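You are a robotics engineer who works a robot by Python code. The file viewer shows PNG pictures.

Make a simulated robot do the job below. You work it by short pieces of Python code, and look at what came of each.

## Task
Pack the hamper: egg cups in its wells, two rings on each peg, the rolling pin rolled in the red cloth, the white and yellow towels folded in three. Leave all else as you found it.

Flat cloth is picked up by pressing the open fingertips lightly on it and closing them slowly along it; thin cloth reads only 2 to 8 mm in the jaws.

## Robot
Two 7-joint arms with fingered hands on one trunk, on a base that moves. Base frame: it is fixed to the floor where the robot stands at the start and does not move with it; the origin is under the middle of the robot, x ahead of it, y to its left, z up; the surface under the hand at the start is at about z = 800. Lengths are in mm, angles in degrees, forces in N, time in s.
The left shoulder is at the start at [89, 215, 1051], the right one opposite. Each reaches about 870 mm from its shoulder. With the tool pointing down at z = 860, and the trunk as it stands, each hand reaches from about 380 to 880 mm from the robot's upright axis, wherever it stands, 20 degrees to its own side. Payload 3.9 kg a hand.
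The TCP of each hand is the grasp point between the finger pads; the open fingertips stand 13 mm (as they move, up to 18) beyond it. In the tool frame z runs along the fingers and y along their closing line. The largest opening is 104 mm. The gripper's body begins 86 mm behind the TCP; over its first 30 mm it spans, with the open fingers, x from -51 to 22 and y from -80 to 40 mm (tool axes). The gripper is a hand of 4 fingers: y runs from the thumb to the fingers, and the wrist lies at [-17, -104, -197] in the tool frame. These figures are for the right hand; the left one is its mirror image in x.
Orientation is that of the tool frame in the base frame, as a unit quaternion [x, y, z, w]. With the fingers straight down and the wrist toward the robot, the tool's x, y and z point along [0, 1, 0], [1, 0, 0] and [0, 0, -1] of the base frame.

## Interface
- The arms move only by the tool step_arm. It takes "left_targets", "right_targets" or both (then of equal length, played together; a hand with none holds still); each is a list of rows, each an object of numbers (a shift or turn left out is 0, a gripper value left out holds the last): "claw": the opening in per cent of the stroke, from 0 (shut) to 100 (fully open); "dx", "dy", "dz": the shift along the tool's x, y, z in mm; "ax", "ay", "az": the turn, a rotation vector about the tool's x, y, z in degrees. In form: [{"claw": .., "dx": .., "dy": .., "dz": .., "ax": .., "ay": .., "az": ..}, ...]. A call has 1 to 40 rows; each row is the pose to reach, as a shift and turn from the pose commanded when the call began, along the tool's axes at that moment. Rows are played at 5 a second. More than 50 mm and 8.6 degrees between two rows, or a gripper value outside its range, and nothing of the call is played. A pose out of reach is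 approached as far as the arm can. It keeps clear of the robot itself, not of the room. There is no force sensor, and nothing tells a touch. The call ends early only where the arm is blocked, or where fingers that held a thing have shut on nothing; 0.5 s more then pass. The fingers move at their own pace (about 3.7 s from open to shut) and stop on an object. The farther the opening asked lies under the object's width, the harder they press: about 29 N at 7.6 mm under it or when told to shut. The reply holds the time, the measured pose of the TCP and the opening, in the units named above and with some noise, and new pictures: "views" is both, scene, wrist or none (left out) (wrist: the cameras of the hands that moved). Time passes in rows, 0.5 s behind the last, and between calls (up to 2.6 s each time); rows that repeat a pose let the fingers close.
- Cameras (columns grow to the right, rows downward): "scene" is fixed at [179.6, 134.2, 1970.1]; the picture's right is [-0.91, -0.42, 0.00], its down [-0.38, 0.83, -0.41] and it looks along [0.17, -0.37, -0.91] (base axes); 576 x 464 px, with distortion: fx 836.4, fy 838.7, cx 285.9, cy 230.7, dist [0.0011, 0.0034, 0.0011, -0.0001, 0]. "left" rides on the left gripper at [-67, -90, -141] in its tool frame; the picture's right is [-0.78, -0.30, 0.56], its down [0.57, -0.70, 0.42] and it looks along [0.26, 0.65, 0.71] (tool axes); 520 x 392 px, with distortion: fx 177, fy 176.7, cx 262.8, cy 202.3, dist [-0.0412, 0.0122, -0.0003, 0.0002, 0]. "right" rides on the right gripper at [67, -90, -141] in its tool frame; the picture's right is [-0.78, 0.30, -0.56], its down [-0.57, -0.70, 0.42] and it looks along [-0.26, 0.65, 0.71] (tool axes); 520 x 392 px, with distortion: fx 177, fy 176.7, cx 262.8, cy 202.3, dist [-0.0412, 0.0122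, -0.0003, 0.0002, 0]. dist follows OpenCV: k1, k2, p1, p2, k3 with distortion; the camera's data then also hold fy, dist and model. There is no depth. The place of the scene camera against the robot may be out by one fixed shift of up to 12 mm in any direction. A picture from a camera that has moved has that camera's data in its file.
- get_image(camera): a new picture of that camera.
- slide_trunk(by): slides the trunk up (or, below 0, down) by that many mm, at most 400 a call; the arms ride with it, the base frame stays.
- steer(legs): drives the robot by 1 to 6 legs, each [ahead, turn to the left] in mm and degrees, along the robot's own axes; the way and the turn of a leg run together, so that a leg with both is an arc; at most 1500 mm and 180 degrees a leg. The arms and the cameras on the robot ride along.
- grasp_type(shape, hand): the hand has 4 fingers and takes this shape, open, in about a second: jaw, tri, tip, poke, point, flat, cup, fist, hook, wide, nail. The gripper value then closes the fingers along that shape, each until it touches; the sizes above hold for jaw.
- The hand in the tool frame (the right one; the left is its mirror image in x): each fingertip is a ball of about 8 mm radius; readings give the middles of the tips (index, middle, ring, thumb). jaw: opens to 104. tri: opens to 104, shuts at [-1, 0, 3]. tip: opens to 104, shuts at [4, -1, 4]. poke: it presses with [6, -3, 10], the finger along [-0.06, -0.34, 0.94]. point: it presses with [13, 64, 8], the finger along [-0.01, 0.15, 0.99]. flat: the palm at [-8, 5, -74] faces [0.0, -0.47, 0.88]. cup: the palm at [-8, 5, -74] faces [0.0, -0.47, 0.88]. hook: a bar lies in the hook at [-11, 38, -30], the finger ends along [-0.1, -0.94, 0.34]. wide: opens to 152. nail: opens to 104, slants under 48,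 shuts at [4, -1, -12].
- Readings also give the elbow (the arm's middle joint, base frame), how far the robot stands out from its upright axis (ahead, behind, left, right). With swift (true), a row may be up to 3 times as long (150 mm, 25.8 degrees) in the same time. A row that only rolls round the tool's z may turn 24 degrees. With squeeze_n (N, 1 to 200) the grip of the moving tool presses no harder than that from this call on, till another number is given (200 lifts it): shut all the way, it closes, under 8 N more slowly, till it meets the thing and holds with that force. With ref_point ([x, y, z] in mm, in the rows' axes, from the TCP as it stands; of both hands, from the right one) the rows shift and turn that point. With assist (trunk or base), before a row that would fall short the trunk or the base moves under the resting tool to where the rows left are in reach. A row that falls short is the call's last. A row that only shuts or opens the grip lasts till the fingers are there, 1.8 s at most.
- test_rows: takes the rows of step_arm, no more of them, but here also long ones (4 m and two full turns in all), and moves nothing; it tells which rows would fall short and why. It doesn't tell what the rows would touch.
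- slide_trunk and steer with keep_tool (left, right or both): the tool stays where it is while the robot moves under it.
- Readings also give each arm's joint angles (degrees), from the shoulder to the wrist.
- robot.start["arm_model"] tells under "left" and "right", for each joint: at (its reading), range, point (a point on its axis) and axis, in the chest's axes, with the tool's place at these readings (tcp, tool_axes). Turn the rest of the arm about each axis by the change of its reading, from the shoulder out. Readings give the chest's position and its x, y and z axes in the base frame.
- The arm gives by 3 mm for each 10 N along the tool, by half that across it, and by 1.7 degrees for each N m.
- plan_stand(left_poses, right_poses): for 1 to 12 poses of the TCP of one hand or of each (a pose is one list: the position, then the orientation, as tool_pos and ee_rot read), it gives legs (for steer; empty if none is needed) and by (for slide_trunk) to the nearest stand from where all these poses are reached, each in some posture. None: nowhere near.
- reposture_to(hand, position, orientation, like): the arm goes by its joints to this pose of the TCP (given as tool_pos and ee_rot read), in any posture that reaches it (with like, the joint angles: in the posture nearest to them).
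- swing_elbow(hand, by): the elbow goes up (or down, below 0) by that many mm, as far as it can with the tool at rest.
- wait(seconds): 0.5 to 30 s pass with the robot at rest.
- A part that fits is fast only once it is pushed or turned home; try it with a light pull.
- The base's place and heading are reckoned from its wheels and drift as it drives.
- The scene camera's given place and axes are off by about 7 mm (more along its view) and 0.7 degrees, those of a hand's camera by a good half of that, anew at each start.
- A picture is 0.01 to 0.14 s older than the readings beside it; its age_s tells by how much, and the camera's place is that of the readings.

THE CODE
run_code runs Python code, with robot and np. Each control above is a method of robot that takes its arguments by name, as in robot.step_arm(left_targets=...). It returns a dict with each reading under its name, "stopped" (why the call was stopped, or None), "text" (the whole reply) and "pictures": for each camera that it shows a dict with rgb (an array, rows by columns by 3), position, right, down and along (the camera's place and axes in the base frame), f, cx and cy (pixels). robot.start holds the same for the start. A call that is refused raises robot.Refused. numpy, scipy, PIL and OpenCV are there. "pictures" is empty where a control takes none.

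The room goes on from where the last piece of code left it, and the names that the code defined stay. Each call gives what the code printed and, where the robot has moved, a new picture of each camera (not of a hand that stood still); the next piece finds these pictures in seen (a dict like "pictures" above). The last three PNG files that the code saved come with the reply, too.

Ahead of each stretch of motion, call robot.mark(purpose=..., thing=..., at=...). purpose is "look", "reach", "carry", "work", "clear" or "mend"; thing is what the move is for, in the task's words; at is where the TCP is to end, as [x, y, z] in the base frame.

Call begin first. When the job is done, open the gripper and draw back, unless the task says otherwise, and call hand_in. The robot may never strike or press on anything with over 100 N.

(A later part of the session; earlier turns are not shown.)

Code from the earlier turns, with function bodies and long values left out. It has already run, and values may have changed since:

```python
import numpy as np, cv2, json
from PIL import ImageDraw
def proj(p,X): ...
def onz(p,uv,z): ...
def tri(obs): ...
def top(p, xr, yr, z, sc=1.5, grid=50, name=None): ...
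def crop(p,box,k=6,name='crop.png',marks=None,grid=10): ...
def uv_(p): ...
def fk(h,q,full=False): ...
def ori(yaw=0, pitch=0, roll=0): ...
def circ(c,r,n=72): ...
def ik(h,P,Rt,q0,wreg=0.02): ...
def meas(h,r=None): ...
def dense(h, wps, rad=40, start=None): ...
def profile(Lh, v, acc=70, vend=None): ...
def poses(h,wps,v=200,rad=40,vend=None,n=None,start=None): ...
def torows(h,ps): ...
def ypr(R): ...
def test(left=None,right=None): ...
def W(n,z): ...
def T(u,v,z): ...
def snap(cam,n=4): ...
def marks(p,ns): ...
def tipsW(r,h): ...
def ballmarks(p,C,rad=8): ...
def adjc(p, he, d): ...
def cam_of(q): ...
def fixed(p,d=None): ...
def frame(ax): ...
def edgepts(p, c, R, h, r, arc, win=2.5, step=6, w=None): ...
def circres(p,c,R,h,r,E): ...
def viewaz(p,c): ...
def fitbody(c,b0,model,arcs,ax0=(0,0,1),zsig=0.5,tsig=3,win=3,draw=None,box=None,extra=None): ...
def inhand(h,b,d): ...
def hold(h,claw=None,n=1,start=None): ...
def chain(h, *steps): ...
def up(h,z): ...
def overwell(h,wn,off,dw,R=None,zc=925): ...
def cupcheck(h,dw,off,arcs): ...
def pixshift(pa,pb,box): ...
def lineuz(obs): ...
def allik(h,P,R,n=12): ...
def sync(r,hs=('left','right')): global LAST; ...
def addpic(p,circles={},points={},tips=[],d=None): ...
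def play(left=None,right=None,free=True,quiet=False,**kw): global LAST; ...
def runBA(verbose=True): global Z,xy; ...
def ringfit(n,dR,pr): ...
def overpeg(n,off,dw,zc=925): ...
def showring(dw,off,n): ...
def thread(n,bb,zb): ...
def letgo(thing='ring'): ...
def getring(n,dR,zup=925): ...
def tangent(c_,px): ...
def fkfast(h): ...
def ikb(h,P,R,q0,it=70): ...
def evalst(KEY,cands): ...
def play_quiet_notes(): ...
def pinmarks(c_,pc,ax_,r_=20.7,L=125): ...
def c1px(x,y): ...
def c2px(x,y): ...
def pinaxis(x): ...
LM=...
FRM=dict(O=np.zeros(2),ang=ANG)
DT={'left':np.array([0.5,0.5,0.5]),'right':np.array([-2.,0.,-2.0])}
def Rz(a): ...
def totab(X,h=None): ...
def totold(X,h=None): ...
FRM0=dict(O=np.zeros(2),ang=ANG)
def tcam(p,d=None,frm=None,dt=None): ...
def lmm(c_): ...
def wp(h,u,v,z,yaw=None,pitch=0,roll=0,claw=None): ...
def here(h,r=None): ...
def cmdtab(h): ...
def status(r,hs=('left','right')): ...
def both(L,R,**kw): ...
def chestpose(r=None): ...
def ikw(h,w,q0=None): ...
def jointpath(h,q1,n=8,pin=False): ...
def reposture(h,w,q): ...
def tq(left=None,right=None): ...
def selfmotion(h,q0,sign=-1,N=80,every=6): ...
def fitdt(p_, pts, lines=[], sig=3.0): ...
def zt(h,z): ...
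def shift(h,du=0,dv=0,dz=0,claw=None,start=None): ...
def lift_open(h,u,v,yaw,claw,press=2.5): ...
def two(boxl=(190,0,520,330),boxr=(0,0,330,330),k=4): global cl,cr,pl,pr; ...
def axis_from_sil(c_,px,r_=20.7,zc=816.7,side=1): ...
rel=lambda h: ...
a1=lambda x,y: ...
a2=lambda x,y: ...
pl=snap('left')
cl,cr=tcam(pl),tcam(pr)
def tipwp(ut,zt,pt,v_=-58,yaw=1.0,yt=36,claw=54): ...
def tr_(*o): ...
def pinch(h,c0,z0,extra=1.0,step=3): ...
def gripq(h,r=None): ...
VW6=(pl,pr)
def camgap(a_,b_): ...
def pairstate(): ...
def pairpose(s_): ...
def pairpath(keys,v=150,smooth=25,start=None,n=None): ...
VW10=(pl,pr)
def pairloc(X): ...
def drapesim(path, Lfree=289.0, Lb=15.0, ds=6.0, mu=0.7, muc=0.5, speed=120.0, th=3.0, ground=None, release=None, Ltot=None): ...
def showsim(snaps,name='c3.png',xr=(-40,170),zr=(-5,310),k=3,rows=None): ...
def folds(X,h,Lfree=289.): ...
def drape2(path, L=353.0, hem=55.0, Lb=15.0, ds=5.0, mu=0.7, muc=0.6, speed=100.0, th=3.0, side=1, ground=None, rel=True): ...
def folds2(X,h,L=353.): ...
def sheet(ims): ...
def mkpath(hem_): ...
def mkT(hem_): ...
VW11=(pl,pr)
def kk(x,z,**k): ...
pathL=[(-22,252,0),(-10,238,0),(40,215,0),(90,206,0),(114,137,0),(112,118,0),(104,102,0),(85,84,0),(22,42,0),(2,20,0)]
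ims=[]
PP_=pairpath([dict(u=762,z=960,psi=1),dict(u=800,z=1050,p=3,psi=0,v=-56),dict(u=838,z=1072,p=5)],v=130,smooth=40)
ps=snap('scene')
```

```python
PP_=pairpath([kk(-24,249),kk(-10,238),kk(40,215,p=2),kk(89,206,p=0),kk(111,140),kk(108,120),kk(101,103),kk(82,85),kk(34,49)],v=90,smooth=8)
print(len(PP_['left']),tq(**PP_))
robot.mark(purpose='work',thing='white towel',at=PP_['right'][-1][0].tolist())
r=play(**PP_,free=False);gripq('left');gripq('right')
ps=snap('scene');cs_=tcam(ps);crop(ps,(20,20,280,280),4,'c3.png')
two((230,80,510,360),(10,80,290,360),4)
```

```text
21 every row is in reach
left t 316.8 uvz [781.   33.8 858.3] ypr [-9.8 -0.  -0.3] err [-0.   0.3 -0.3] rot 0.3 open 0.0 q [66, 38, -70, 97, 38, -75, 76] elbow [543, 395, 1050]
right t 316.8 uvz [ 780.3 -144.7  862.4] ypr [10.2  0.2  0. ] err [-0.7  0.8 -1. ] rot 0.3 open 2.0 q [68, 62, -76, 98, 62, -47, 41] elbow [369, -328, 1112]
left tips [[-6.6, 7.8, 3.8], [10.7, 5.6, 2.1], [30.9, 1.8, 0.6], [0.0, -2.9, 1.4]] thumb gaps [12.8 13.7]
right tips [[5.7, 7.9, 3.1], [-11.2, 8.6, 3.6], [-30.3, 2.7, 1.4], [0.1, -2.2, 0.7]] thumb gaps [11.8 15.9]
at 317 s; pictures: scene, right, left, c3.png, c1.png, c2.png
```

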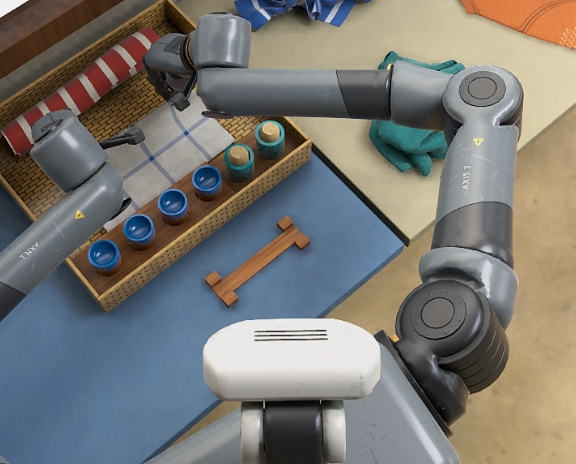

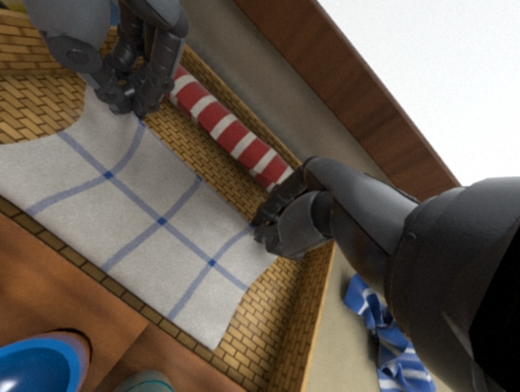

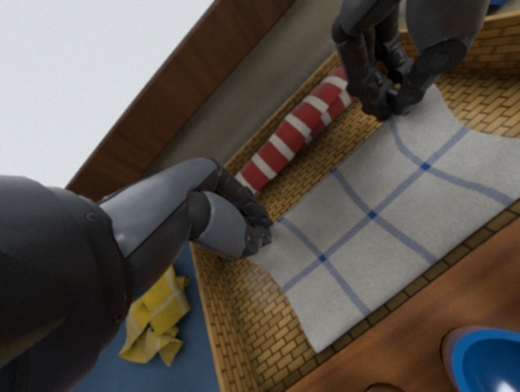

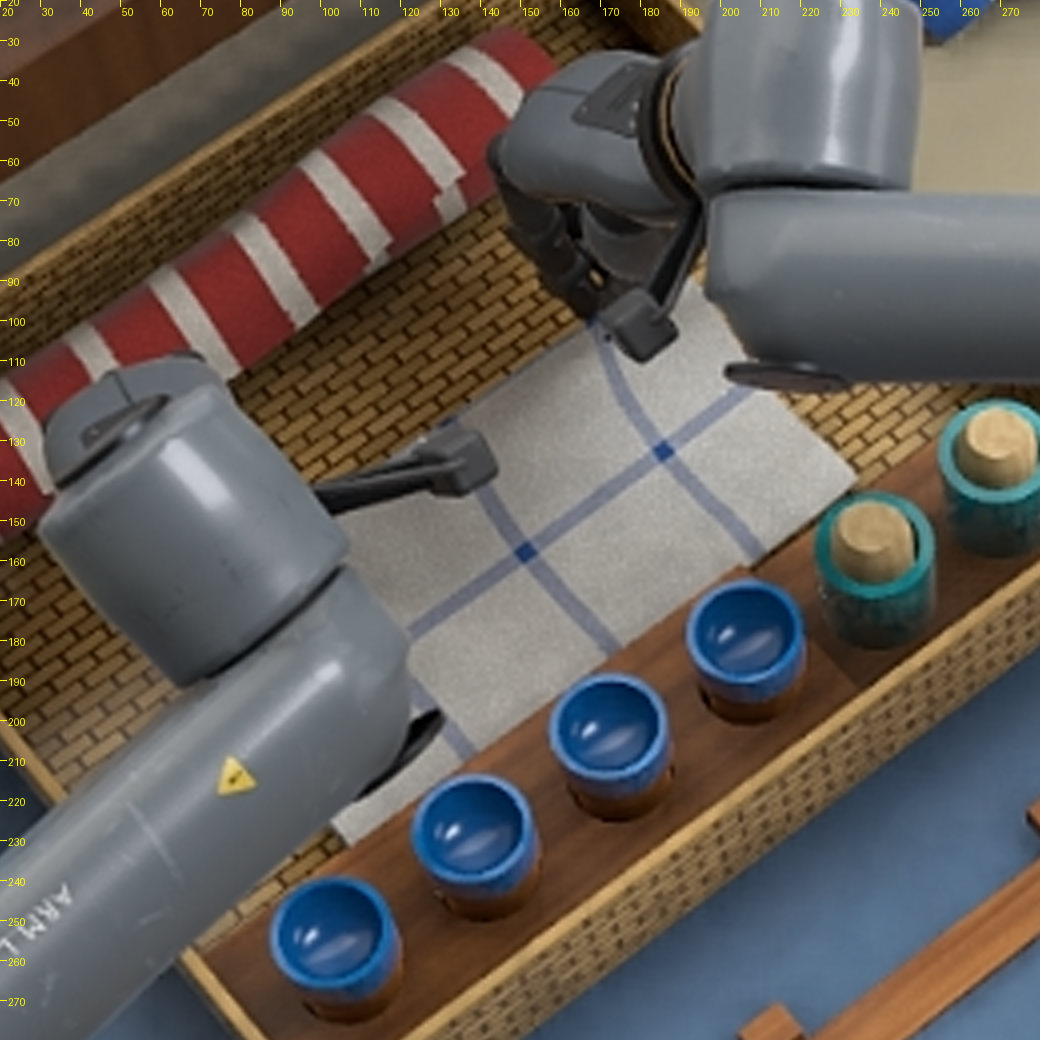

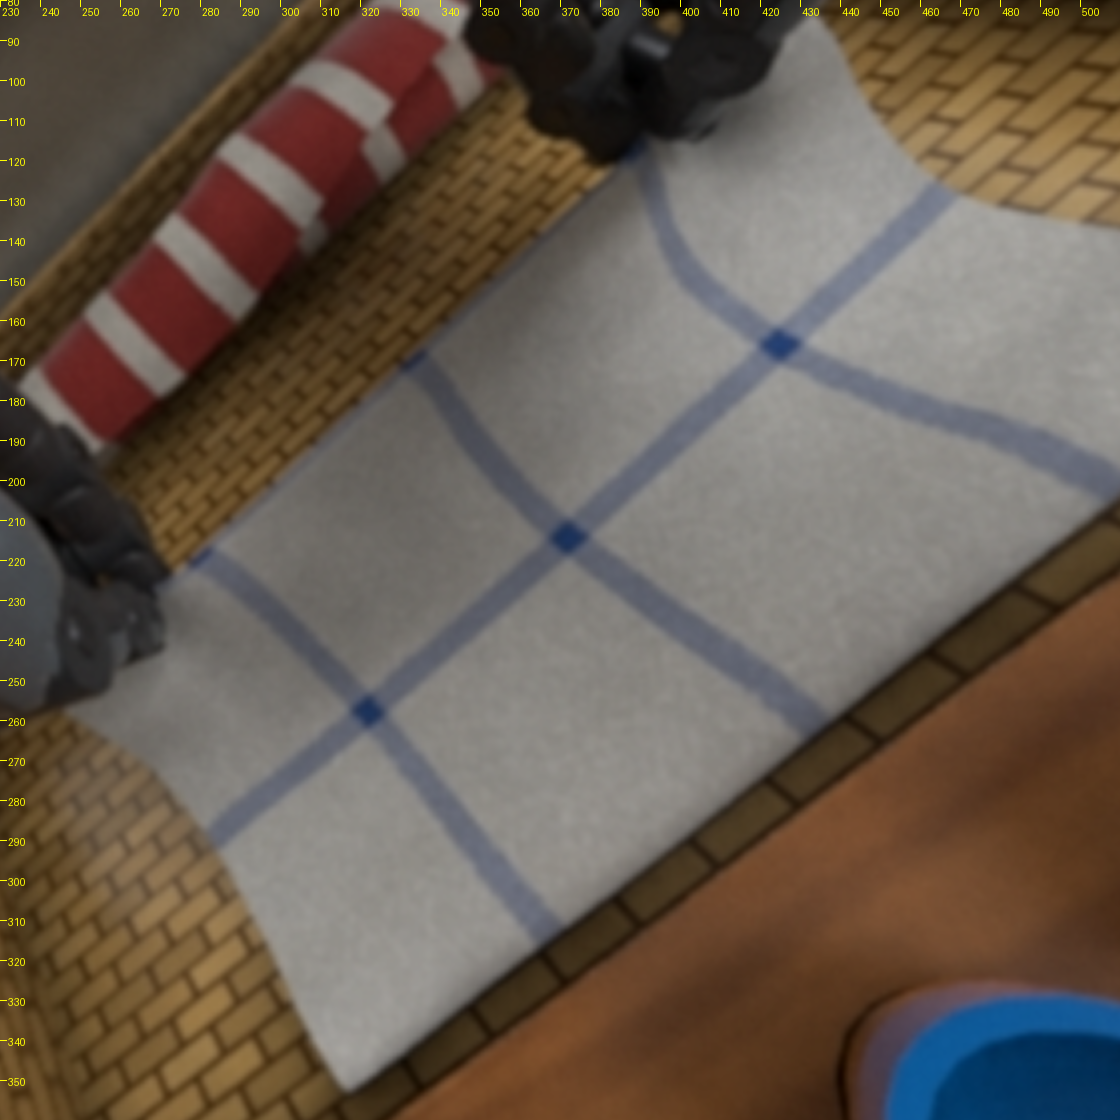

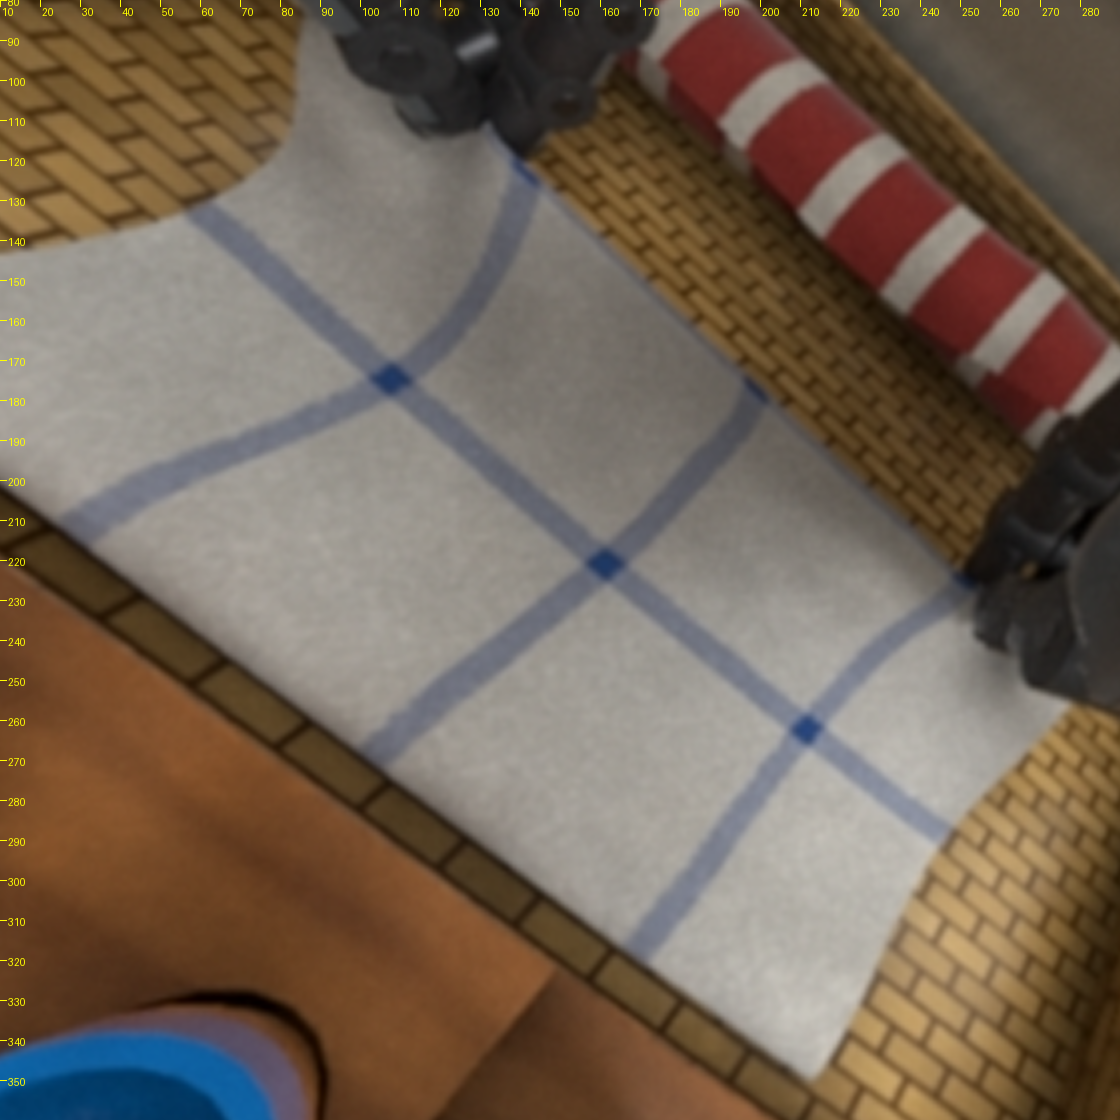

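```python
for k_,(a_,b_) in {'L3':((322,257.5),(108,174.5)),'M3':((371.7,214),(161.3,221)),'R3':((425,166),(211.5,262))}.items(): print(k_,tri([(cl,a_),(cr,b_)])[0].round(1))
print(onz(cl,[(317,353),(367,314),(434,261)],806).round(1),onz(cr,[(212.5,350),(169,319),(104,270)],806).round(1))
P1=pairpath([dict(u=795,z=840),dict(u=803,z=828)],n=4,smooth=6)
st_={**pairstate(),**dict(u=803,z=828)}
P2=pairpath([dict(u=804,z=829,c=12),dict(u=805,z=833,c=24),dict(u=806,z=845,c=32)],n=4,smooth=0,start=st_)
st_={**st_,**dict(u=806,z=845,cl=32,cr=32)}
P3=pairpath([dict(u=800,z=885,c=38),dict(u=770,z=935,c=45,d=200)],v=150,start=st_)
PP_={h:P1[h]+[(P1[h][-1][0],P1[h][-1][1],12)]+P2[h]+P3[h] for h in P1}
print(len(PP_['left']),tq(**PP_))
robot.mark(purpose='clear',thing='white towel',at=PP_['right'][-1][0].tolist())
r=play(**PP_)
ps=snap('scene');cs_=tcam(ps);crop(ps,(20,20,280,280),4,'c3.png')
two((230,100,490,360),(30,100,290,360),4)
```

```text
L3 [745.5   7.5 802.4]
M3 [747.  -61.7 798.8]
R3 [ 749.2 -133.2  796.5]
[[683.7  64.3 806. ]
 [684.9   8.  806. ]
 [685.9 -60.1 806. ]] [[ 684.9 -182.6  806. ]
 [ 684.4 -132.4  806. ]
 [ 684.2  -64.3  806. ]]
15 every row is in reach
left t 321.0 uvz [770.5  44.4 932.3] ypr [-9.8  0.1 -0.2] err [ 0.5  0.4 -0.3] rot 0.3 open 45.6 q [70, 42, -64, 104, 45, -82, 74] elbow [547, 408, 1079]
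right t 321.0 uvz [ 769.5 -155.7  936.5] ypr [10.2  0.3  0. ] err [-0.5  0.3 -0.9] rot 0.4 open 45.2 q [74, 69, -72, 102, 71, -53, 38] elbow [353, -339, 1145]
at 321 s; pictures: scene, right, left, c3.png, c1.png, c2.png
```

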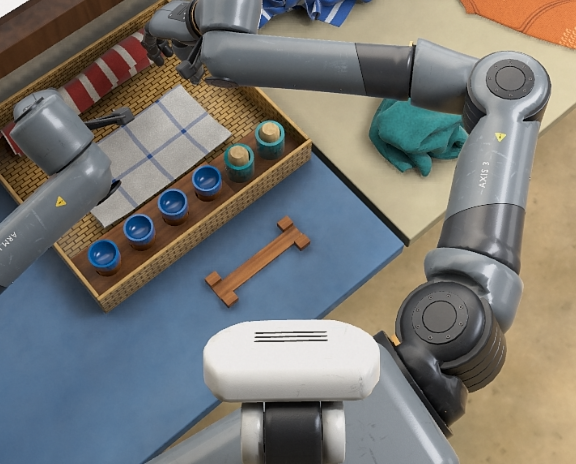

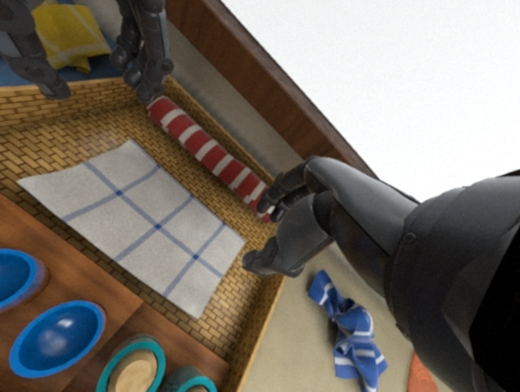

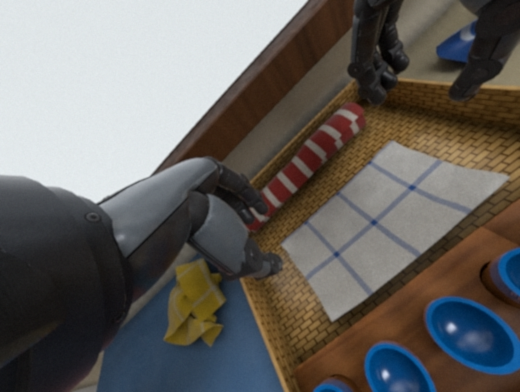

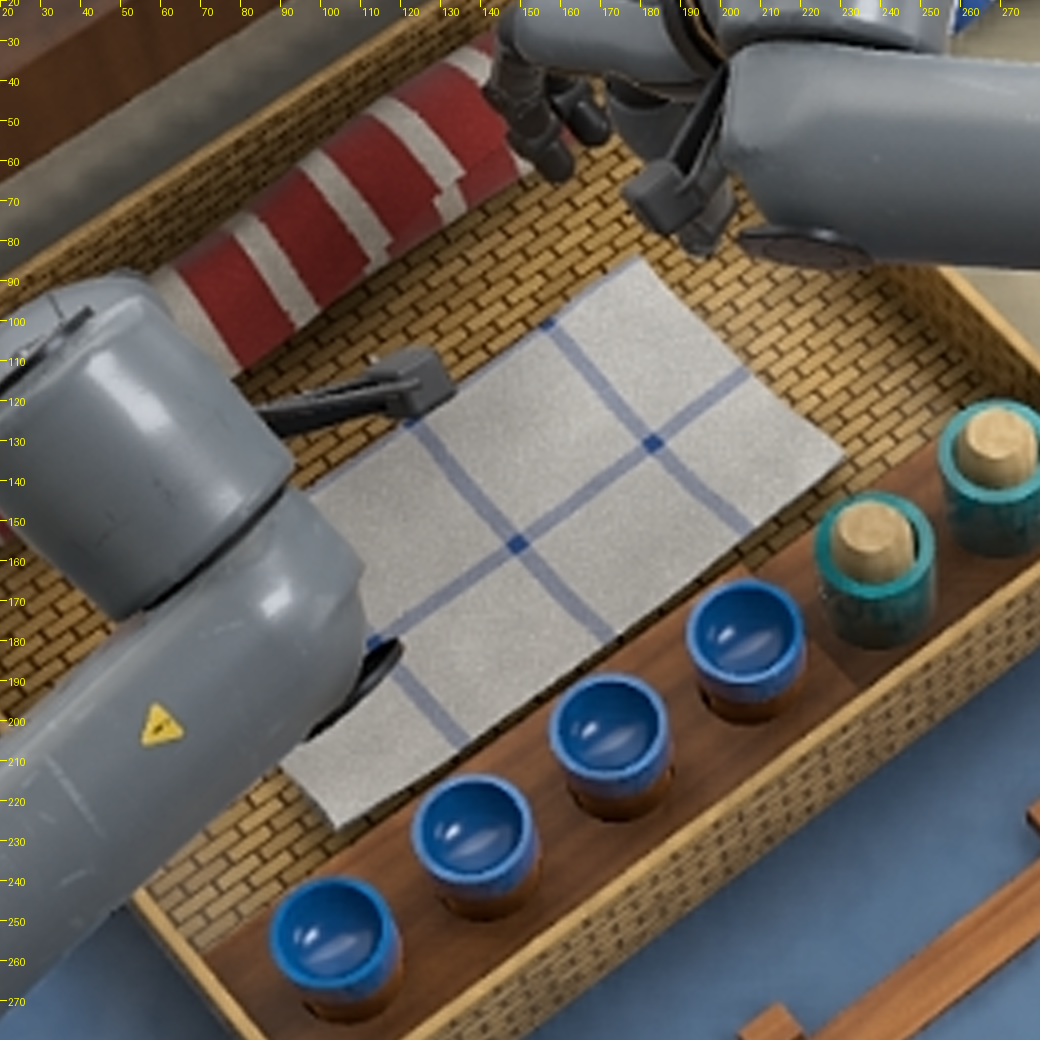

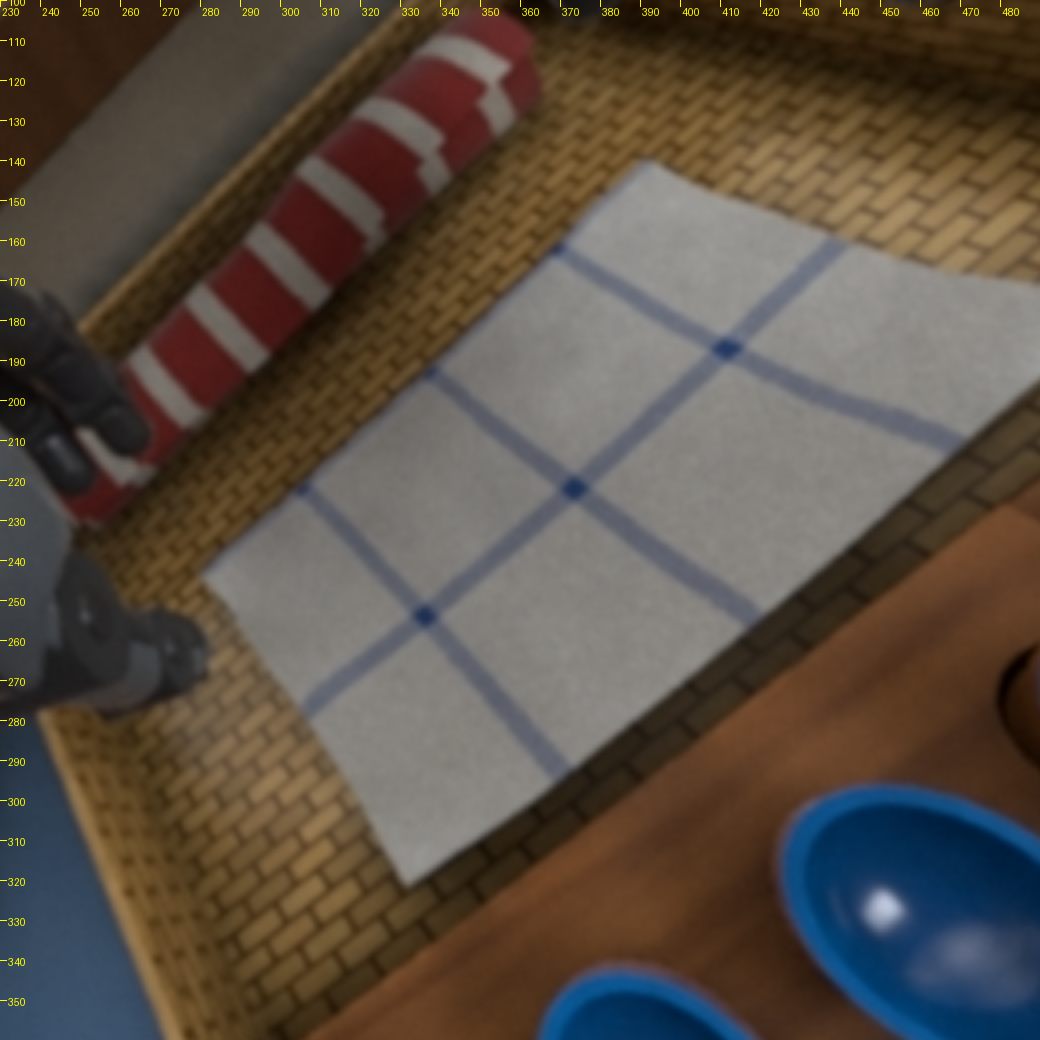

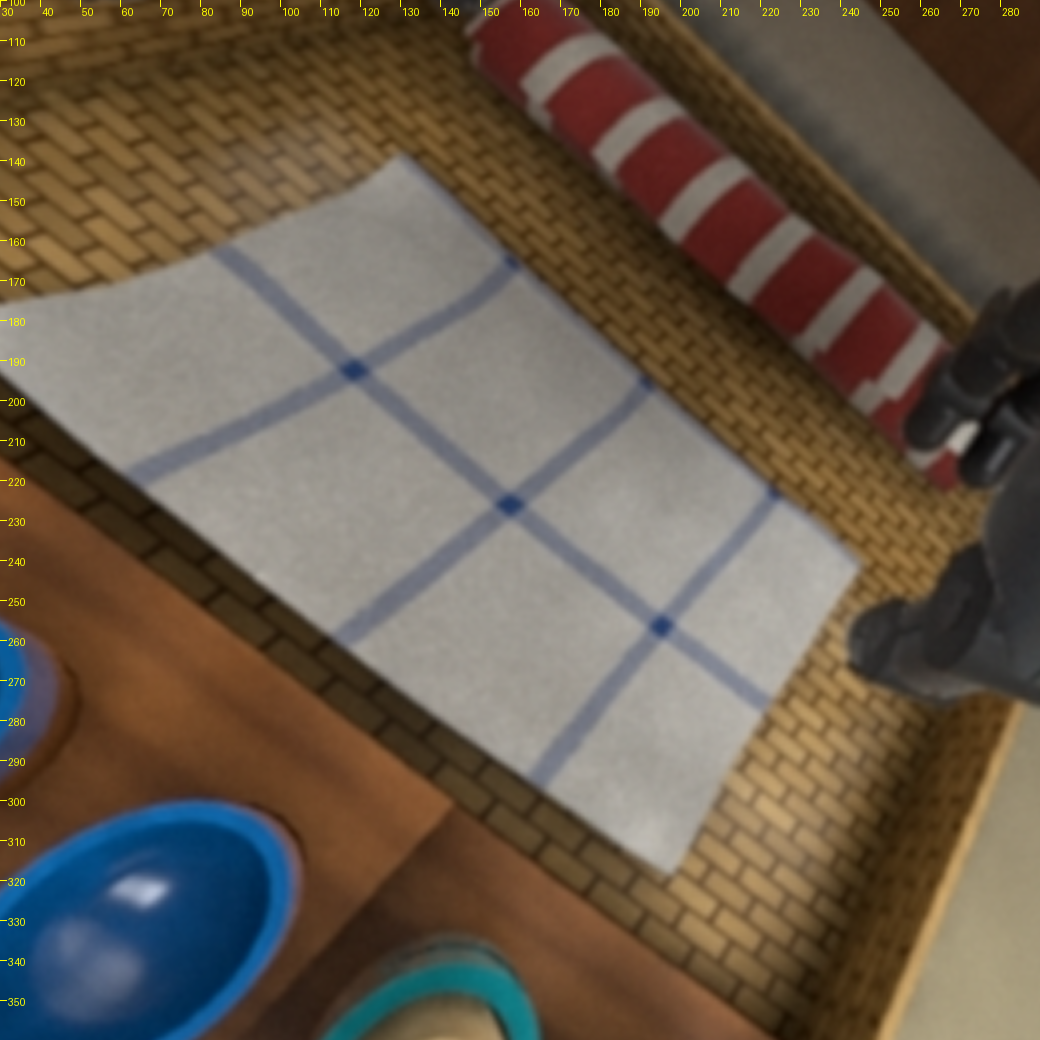

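```python
import inspect
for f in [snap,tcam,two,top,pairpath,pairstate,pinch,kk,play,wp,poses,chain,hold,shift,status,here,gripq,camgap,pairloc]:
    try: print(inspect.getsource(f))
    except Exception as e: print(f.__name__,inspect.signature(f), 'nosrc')
ps=snap('scene')
from PIL import Image
Image.fromarray(ps['rgb']).resize((1152,928),Image.LANCZOS).save('s.png')
```

```text
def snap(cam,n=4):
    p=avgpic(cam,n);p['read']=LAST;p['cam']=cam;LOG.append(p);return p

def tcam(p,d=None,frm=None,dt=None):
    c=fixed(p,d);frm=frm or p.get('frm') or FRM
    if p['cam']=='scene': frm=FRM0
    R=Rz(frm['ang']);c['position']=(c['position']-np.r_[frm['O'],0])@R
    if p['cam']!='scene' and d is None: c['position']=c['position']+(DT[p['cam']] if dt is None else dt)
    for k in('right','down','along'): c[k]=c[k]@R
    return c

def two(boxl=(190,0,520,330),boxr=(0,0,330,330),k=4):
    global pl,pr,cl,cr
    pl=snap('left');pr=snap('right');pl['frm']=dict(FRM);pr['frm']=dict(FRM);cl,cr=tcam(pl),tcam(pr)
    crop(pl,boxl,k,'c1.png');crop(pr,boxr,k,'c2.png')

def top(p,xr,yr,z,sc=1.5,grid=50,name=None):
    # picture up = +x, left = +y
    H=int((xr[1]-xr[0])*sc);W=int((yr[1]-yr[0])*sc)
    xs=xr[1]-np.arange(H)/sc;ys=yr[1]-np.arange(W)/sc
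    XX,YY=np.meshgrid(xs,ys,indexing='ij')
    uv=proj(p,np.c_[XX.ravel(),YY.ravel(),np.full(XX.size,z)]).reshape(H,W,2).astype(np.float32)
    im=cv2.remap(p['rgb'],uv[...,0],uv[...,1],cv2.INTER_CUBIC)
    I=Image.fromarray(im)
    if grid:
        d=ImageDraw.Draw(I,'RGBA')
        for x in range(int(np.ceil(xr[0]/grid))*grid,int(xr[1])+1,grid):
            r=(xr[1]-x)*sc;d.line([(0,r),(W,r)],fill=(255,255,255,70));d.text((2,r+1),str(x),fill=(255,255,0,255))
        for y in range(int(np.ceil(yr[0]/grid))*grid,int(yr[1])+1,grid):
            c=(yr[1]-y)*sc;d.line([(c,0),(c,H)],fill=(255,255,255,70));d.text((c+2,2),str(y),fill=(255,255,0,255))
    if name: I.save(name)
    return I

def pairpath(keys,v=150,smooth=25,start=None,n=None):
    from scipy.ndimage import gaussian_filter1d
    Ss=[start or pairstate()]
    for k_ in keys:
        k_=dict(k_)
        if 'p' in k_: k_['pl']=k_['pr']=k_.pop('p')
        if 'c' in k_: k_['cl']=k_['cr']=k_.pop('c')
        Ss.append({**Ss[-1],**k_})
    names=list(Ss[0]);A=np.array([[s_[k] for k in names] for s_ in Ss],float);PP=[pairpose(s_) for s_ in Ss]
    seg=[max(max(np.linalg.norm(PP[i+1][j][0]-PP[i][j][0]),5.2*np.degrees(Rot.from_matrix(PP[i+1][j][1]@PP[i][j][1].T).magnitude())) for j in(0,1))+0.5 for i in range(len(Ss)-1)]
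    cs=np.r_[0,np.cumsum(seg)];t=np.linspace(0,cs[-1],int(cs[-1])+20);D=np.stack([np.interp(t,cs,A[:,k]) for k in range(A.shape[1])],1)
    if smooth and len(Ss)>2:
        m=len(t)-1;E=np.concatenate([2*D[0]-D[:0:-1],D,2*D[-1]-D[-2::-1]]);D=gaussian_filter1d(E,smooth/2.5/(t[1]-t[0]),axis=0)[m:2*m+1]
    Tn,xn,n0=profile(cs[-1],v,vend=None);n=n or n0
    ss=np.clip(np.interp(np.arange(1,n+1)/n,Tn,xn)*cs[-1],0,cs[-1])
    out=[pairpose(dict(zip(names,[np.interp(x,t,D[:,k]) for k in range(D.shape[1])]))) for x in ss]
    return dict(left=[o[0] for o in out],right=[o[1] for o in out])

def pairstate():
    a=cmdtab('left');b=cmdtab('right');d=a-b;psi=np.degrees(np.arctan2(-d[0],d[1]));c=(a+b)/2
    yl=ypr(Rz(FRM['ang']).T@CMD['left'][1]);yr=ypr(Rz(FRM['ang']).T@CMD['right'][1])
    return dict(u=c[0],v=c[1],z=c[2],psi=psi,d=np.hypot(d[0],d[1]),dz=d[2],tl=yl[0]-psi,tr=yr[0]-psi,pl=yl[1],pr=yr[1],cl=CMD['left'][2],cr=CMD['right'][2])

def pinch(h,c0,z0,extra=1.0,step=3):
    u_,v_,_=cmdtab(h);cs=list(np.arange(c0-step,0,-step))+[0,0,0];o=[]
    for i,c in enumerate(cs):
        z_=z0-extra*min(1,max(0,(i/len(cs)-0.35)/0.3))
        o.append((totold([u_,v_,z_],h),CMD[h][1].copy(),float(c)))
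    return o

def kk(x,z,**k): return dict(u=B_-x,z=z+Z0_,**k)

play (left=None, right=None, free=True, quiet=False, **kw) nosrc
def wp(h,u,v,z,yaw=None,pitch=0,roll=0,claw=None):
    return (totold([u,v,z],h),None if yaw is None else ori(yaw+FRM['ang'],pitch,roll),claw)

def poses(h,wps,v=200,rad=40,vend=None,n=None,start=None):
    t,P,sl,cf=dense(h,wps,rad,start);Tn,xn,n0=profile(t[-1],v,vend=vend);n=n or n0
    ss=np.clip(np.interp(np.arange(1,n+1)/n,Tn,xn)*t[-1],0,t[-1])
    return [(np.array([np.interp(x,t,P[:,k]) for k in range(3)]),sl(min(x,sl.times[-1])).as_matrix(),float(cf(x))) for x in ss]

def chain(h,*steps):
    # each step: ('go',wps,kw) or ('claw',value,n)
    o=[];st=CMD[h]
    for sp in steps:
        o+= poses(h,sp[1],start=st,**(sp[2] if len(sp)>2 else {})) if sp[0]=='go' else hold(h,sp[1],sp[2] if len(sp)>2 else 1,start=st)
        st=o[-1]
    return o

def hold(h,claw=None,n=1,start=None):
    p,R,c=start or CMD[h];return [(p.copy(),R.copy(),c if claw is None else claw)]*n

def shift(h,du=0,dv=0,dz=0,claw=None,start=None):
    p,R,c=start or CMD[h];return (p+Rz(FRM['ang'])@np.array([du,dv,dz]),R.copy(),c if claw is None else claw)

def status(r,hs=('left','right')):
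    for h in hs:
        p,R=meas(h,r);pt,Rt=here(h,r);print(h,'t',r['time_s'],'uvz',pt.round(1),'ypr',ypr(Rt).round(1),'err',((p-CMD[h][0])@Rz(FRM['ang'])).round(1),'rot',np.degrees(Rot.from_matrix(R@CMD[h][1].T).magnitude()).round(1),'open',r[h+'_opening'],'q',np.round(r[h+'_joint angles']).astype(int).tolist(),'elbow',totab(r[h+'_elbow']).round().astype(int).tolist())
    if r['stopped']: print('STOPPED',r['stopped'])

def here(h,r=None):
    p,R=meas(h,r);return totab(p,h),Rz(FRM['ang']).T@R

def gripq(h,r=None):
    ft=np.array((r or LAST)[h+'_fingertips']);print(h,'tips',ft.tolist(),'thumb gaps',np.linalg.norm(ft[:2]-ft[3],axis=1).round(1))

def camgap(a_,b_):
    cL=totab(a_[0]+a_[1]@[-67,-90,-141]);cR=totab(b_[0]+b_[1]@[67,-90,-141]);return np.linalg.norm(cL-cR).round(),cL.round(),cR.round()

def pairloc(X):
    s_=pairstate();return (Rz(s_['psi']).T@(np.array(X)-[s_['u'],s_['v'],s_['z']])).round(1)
at 321 s; pictures: s.png
```

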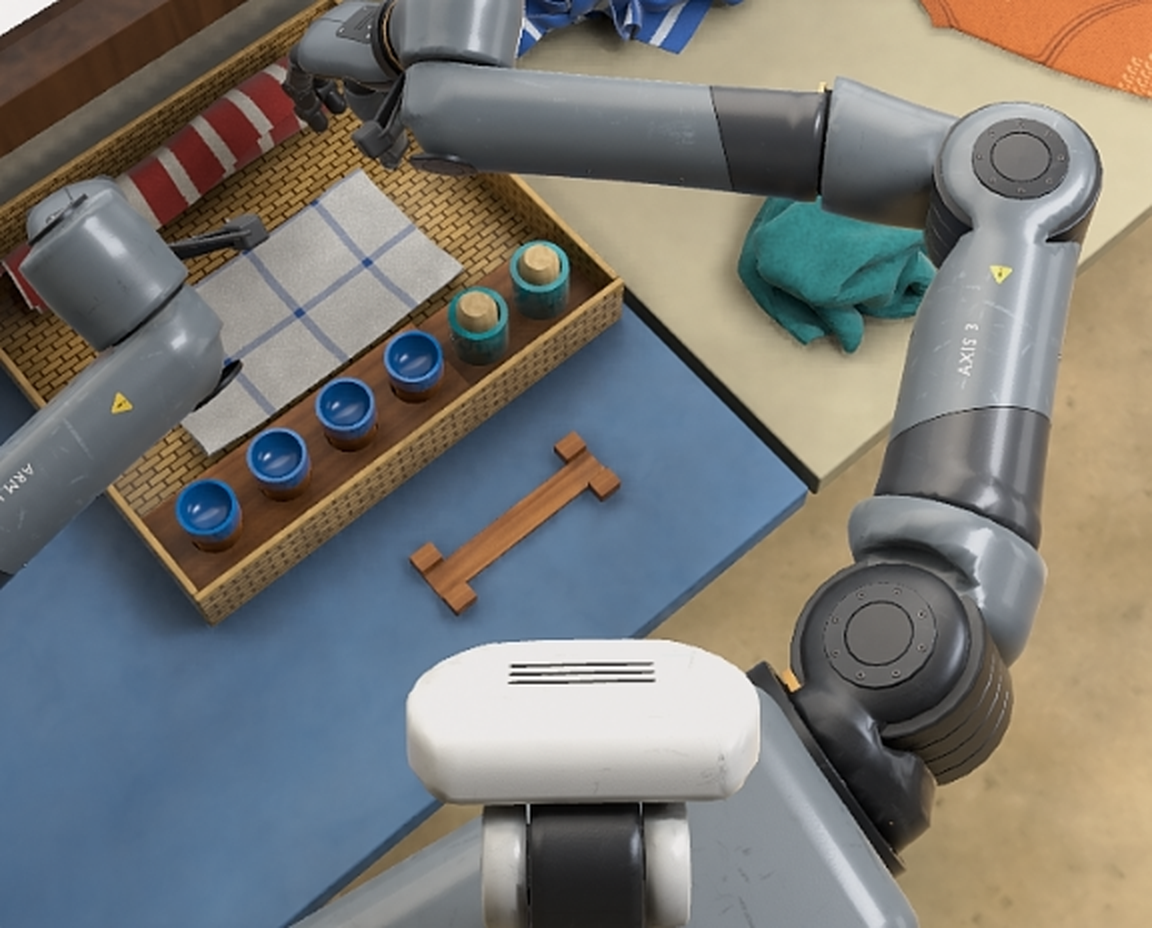

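```python
two((0,0,520,392),(0,0,520,392),2)
ims=[]
for V in (VW6,VW10,VW11):
    ims.append(np.hstack([V[0]['rgb'],V[1]['rgb']]))
Image.fromarray(np.vstack(ims)).save('old.png')
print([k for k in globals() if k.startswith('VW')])
print(FRM,FRM0, DT, LM)
```

```text
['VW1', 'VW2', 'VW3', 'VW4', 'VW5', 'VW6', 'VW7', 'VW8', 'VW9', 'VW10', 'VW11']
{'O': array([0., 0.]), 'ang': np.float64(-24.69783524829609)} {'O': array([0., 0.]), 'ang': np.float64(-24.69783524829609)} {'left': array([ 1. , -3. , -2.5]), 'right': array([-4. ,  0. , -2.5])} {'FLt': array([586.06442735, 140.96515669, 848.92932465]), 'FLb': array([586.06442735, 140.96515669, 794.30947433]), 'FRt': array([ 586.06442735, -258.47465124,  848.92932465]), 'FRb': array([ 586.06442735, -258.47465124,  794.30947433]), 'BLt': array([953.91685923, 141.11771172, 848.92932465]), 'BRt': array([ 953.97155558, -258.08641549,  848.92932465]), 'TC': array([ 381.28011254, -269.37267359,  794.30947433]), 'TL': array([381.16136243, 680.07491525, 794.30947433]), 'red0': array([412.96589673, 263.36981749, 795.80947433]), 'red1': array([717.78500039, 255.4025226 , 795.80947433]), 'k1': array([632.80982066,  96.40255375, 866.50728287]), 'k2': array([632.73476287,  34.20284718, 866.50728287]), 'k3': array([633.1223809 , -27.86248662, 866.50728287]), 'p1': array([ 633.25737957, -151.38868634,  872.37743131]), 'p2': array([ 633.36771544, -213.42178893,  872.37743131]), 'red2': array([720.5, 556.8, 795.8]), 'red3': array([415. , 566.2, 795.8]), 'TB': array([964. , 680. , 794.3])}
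at 321 s; pictures: c1.png, c2.png, old.png
```

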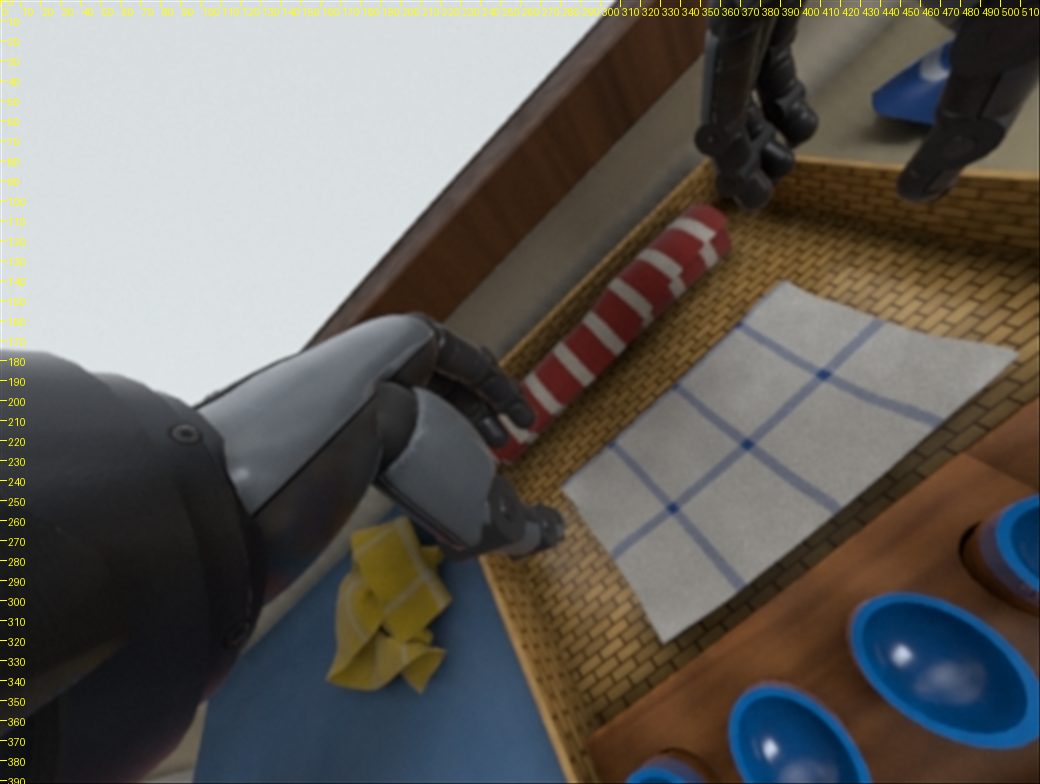

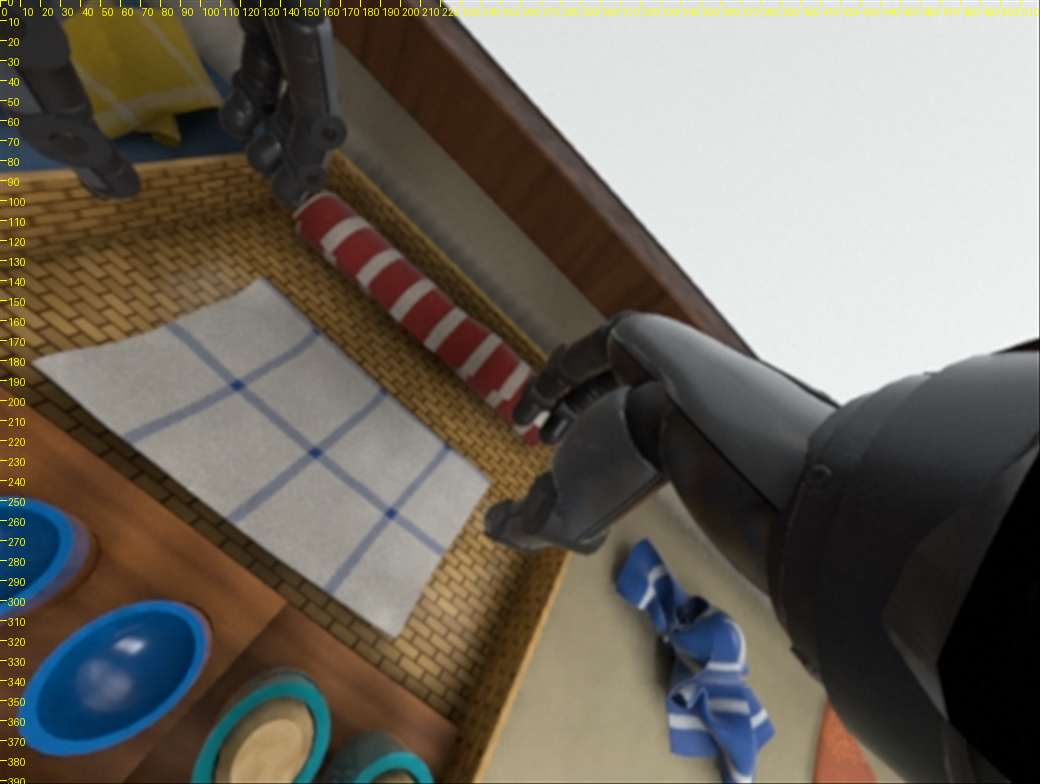

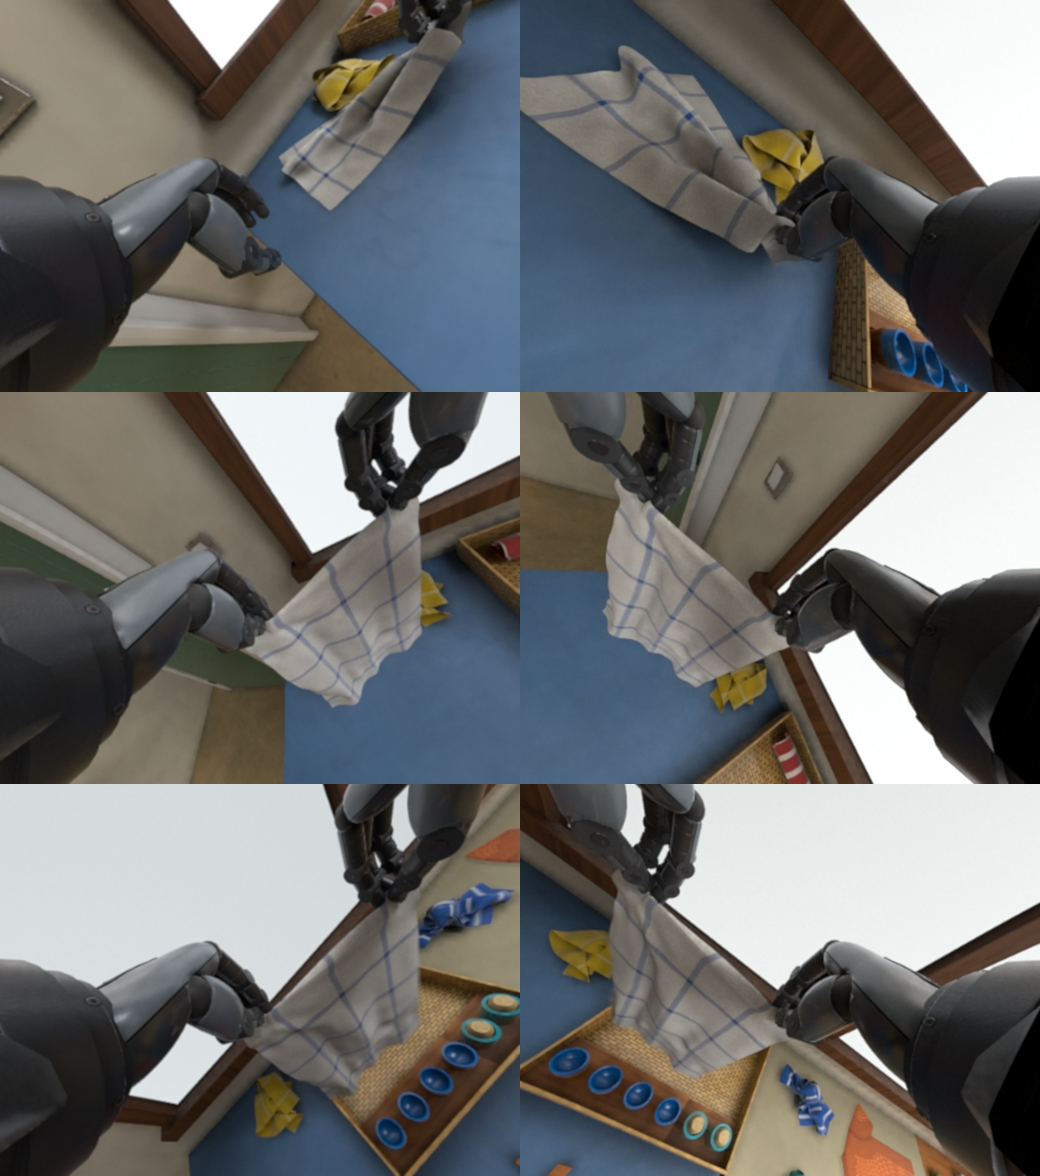

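```python
for a,b in [((281,244),(131,139)),((332,322),(16,180)),((509,177),(198,318)),((391,140),(246,242))]:
    print(tr_((cl,a),(cr,b)))
tiles=[]
views=[('now L',pl)]+[(f'{i}{s}',globals()[f'VW{i}'][j]) for i in range(1,12) for j,s in enumerate('LR')]
for nm,p in views:
    try:
        c=tcam(p)
    except Exception as e:
        print(nm,e);continue
    px=proj(c,np.array([[840,290,810.]]))[0]
    d=np.linalg.norm(c['position']-[840,290,810])
    ok=(0<px[0]<520 and 0<px[1]<392 and (np.array([840,290,810])-c['position'])@c['along']>0)
    print(nm,p['read']['time_s'],c['position'].round(),px.round(),d.round(),ok)
    if ok:
        I=top(c,(730,970),(170,420),810,1.6);ImageDraw.Draw(I).text((150,380-15),nm,fill=(255,0,0));tiles.append(np.array(I))
while len(tiles)%4: tiles.append(np.zeros_like(tiles[0]))
Image.fromarray(np.vstack([np.hstack(tiles[i:i+4]) for i in range(0,len(tiles),4)])).save('y.png')
```

```text
[820.2  66.  809.9] [1. 1.]
[820.20529185  66.0338303  809.89952878]
[691.   66.9 811.5] [0.6 0.6]
[691.02632432  66.8786146  811.50373903]
[ 695.9 -187.2  802. ] [0.8 0.8]
[ 695.8980207  -187.23579772  802.01936858]
[ 835.2 -187.   791.2] [0.4 0.4]
[ 835.16974541 -187.04513174  791.1734712 ]
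now L 321.0 [ 668.   -4. 1072.] [194. 309.] 430.0 True
1L 180.8 [ 501.  597. 1085.] [329. 122.] 534.0 True
1R 180.8 [ 551.  468. 1020.] [296. 228.] 399.0 True
2L 182.3 [ 501.  597. 1085.] [329. 121.] 534.0 True
2R 182.3 [542. 472. 938.] [321. 213.] 372.0 True
3L 227.3 [ 565.  640. 1031.] [349.  81.] 497.0 True
3R 227.3 [ 668.  519. 1022.] [318. 264.] 356.0 True
4L 234.2 [ 566.  640. 1030.] [350.  80.] 496.0 True
4R 234.2 [ 655.  436. 1005.] [297. 219.] 306.0 True
5L 243.8 [ 565.  640. 1030.] [350.  80.] 497.0 True
5R 243.8 [ 668.  445. 1011.] [296. 224.] 307.0 True
6L 246.0 [ 566.  640. 1030.] [349.  80.] 496.0 True
6R 246.0 [ 603.  360. 1003.] [268. 168.] 313.0 True
7L 251.6 [751. 409. 956.] [-999. -999.] 208.0 False
7R 251.6 [ 646.  224. 1045.] [263. 219.] 312.0 True
8L 260.8 [618. 407. 964.] [-999. -999.] 295.0 False
8R 260.8 [ 646.  224. 1045.] [263. 220.] 312.0 True
9L 263.3 [583. 406. 962.] [-999. -999.] 320.0 False
9R 263.3 [675. 430. 976.] [-999. -999.] 273.0 False
10L 273.2 [ 534.  357. 1319.] [410. 208.] 598.0 True
10R 273.2 [ 583.  277. 1324.] [215. 290.] 575.0 True
11L 278.5 [ 587.   55. 1319.] [276. 323.] 615.0 True
11R 278.5 [ 572.  -40. 1325.] [ 72. 171.] 667.0 True
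at 321 s; pictures: y.png
```

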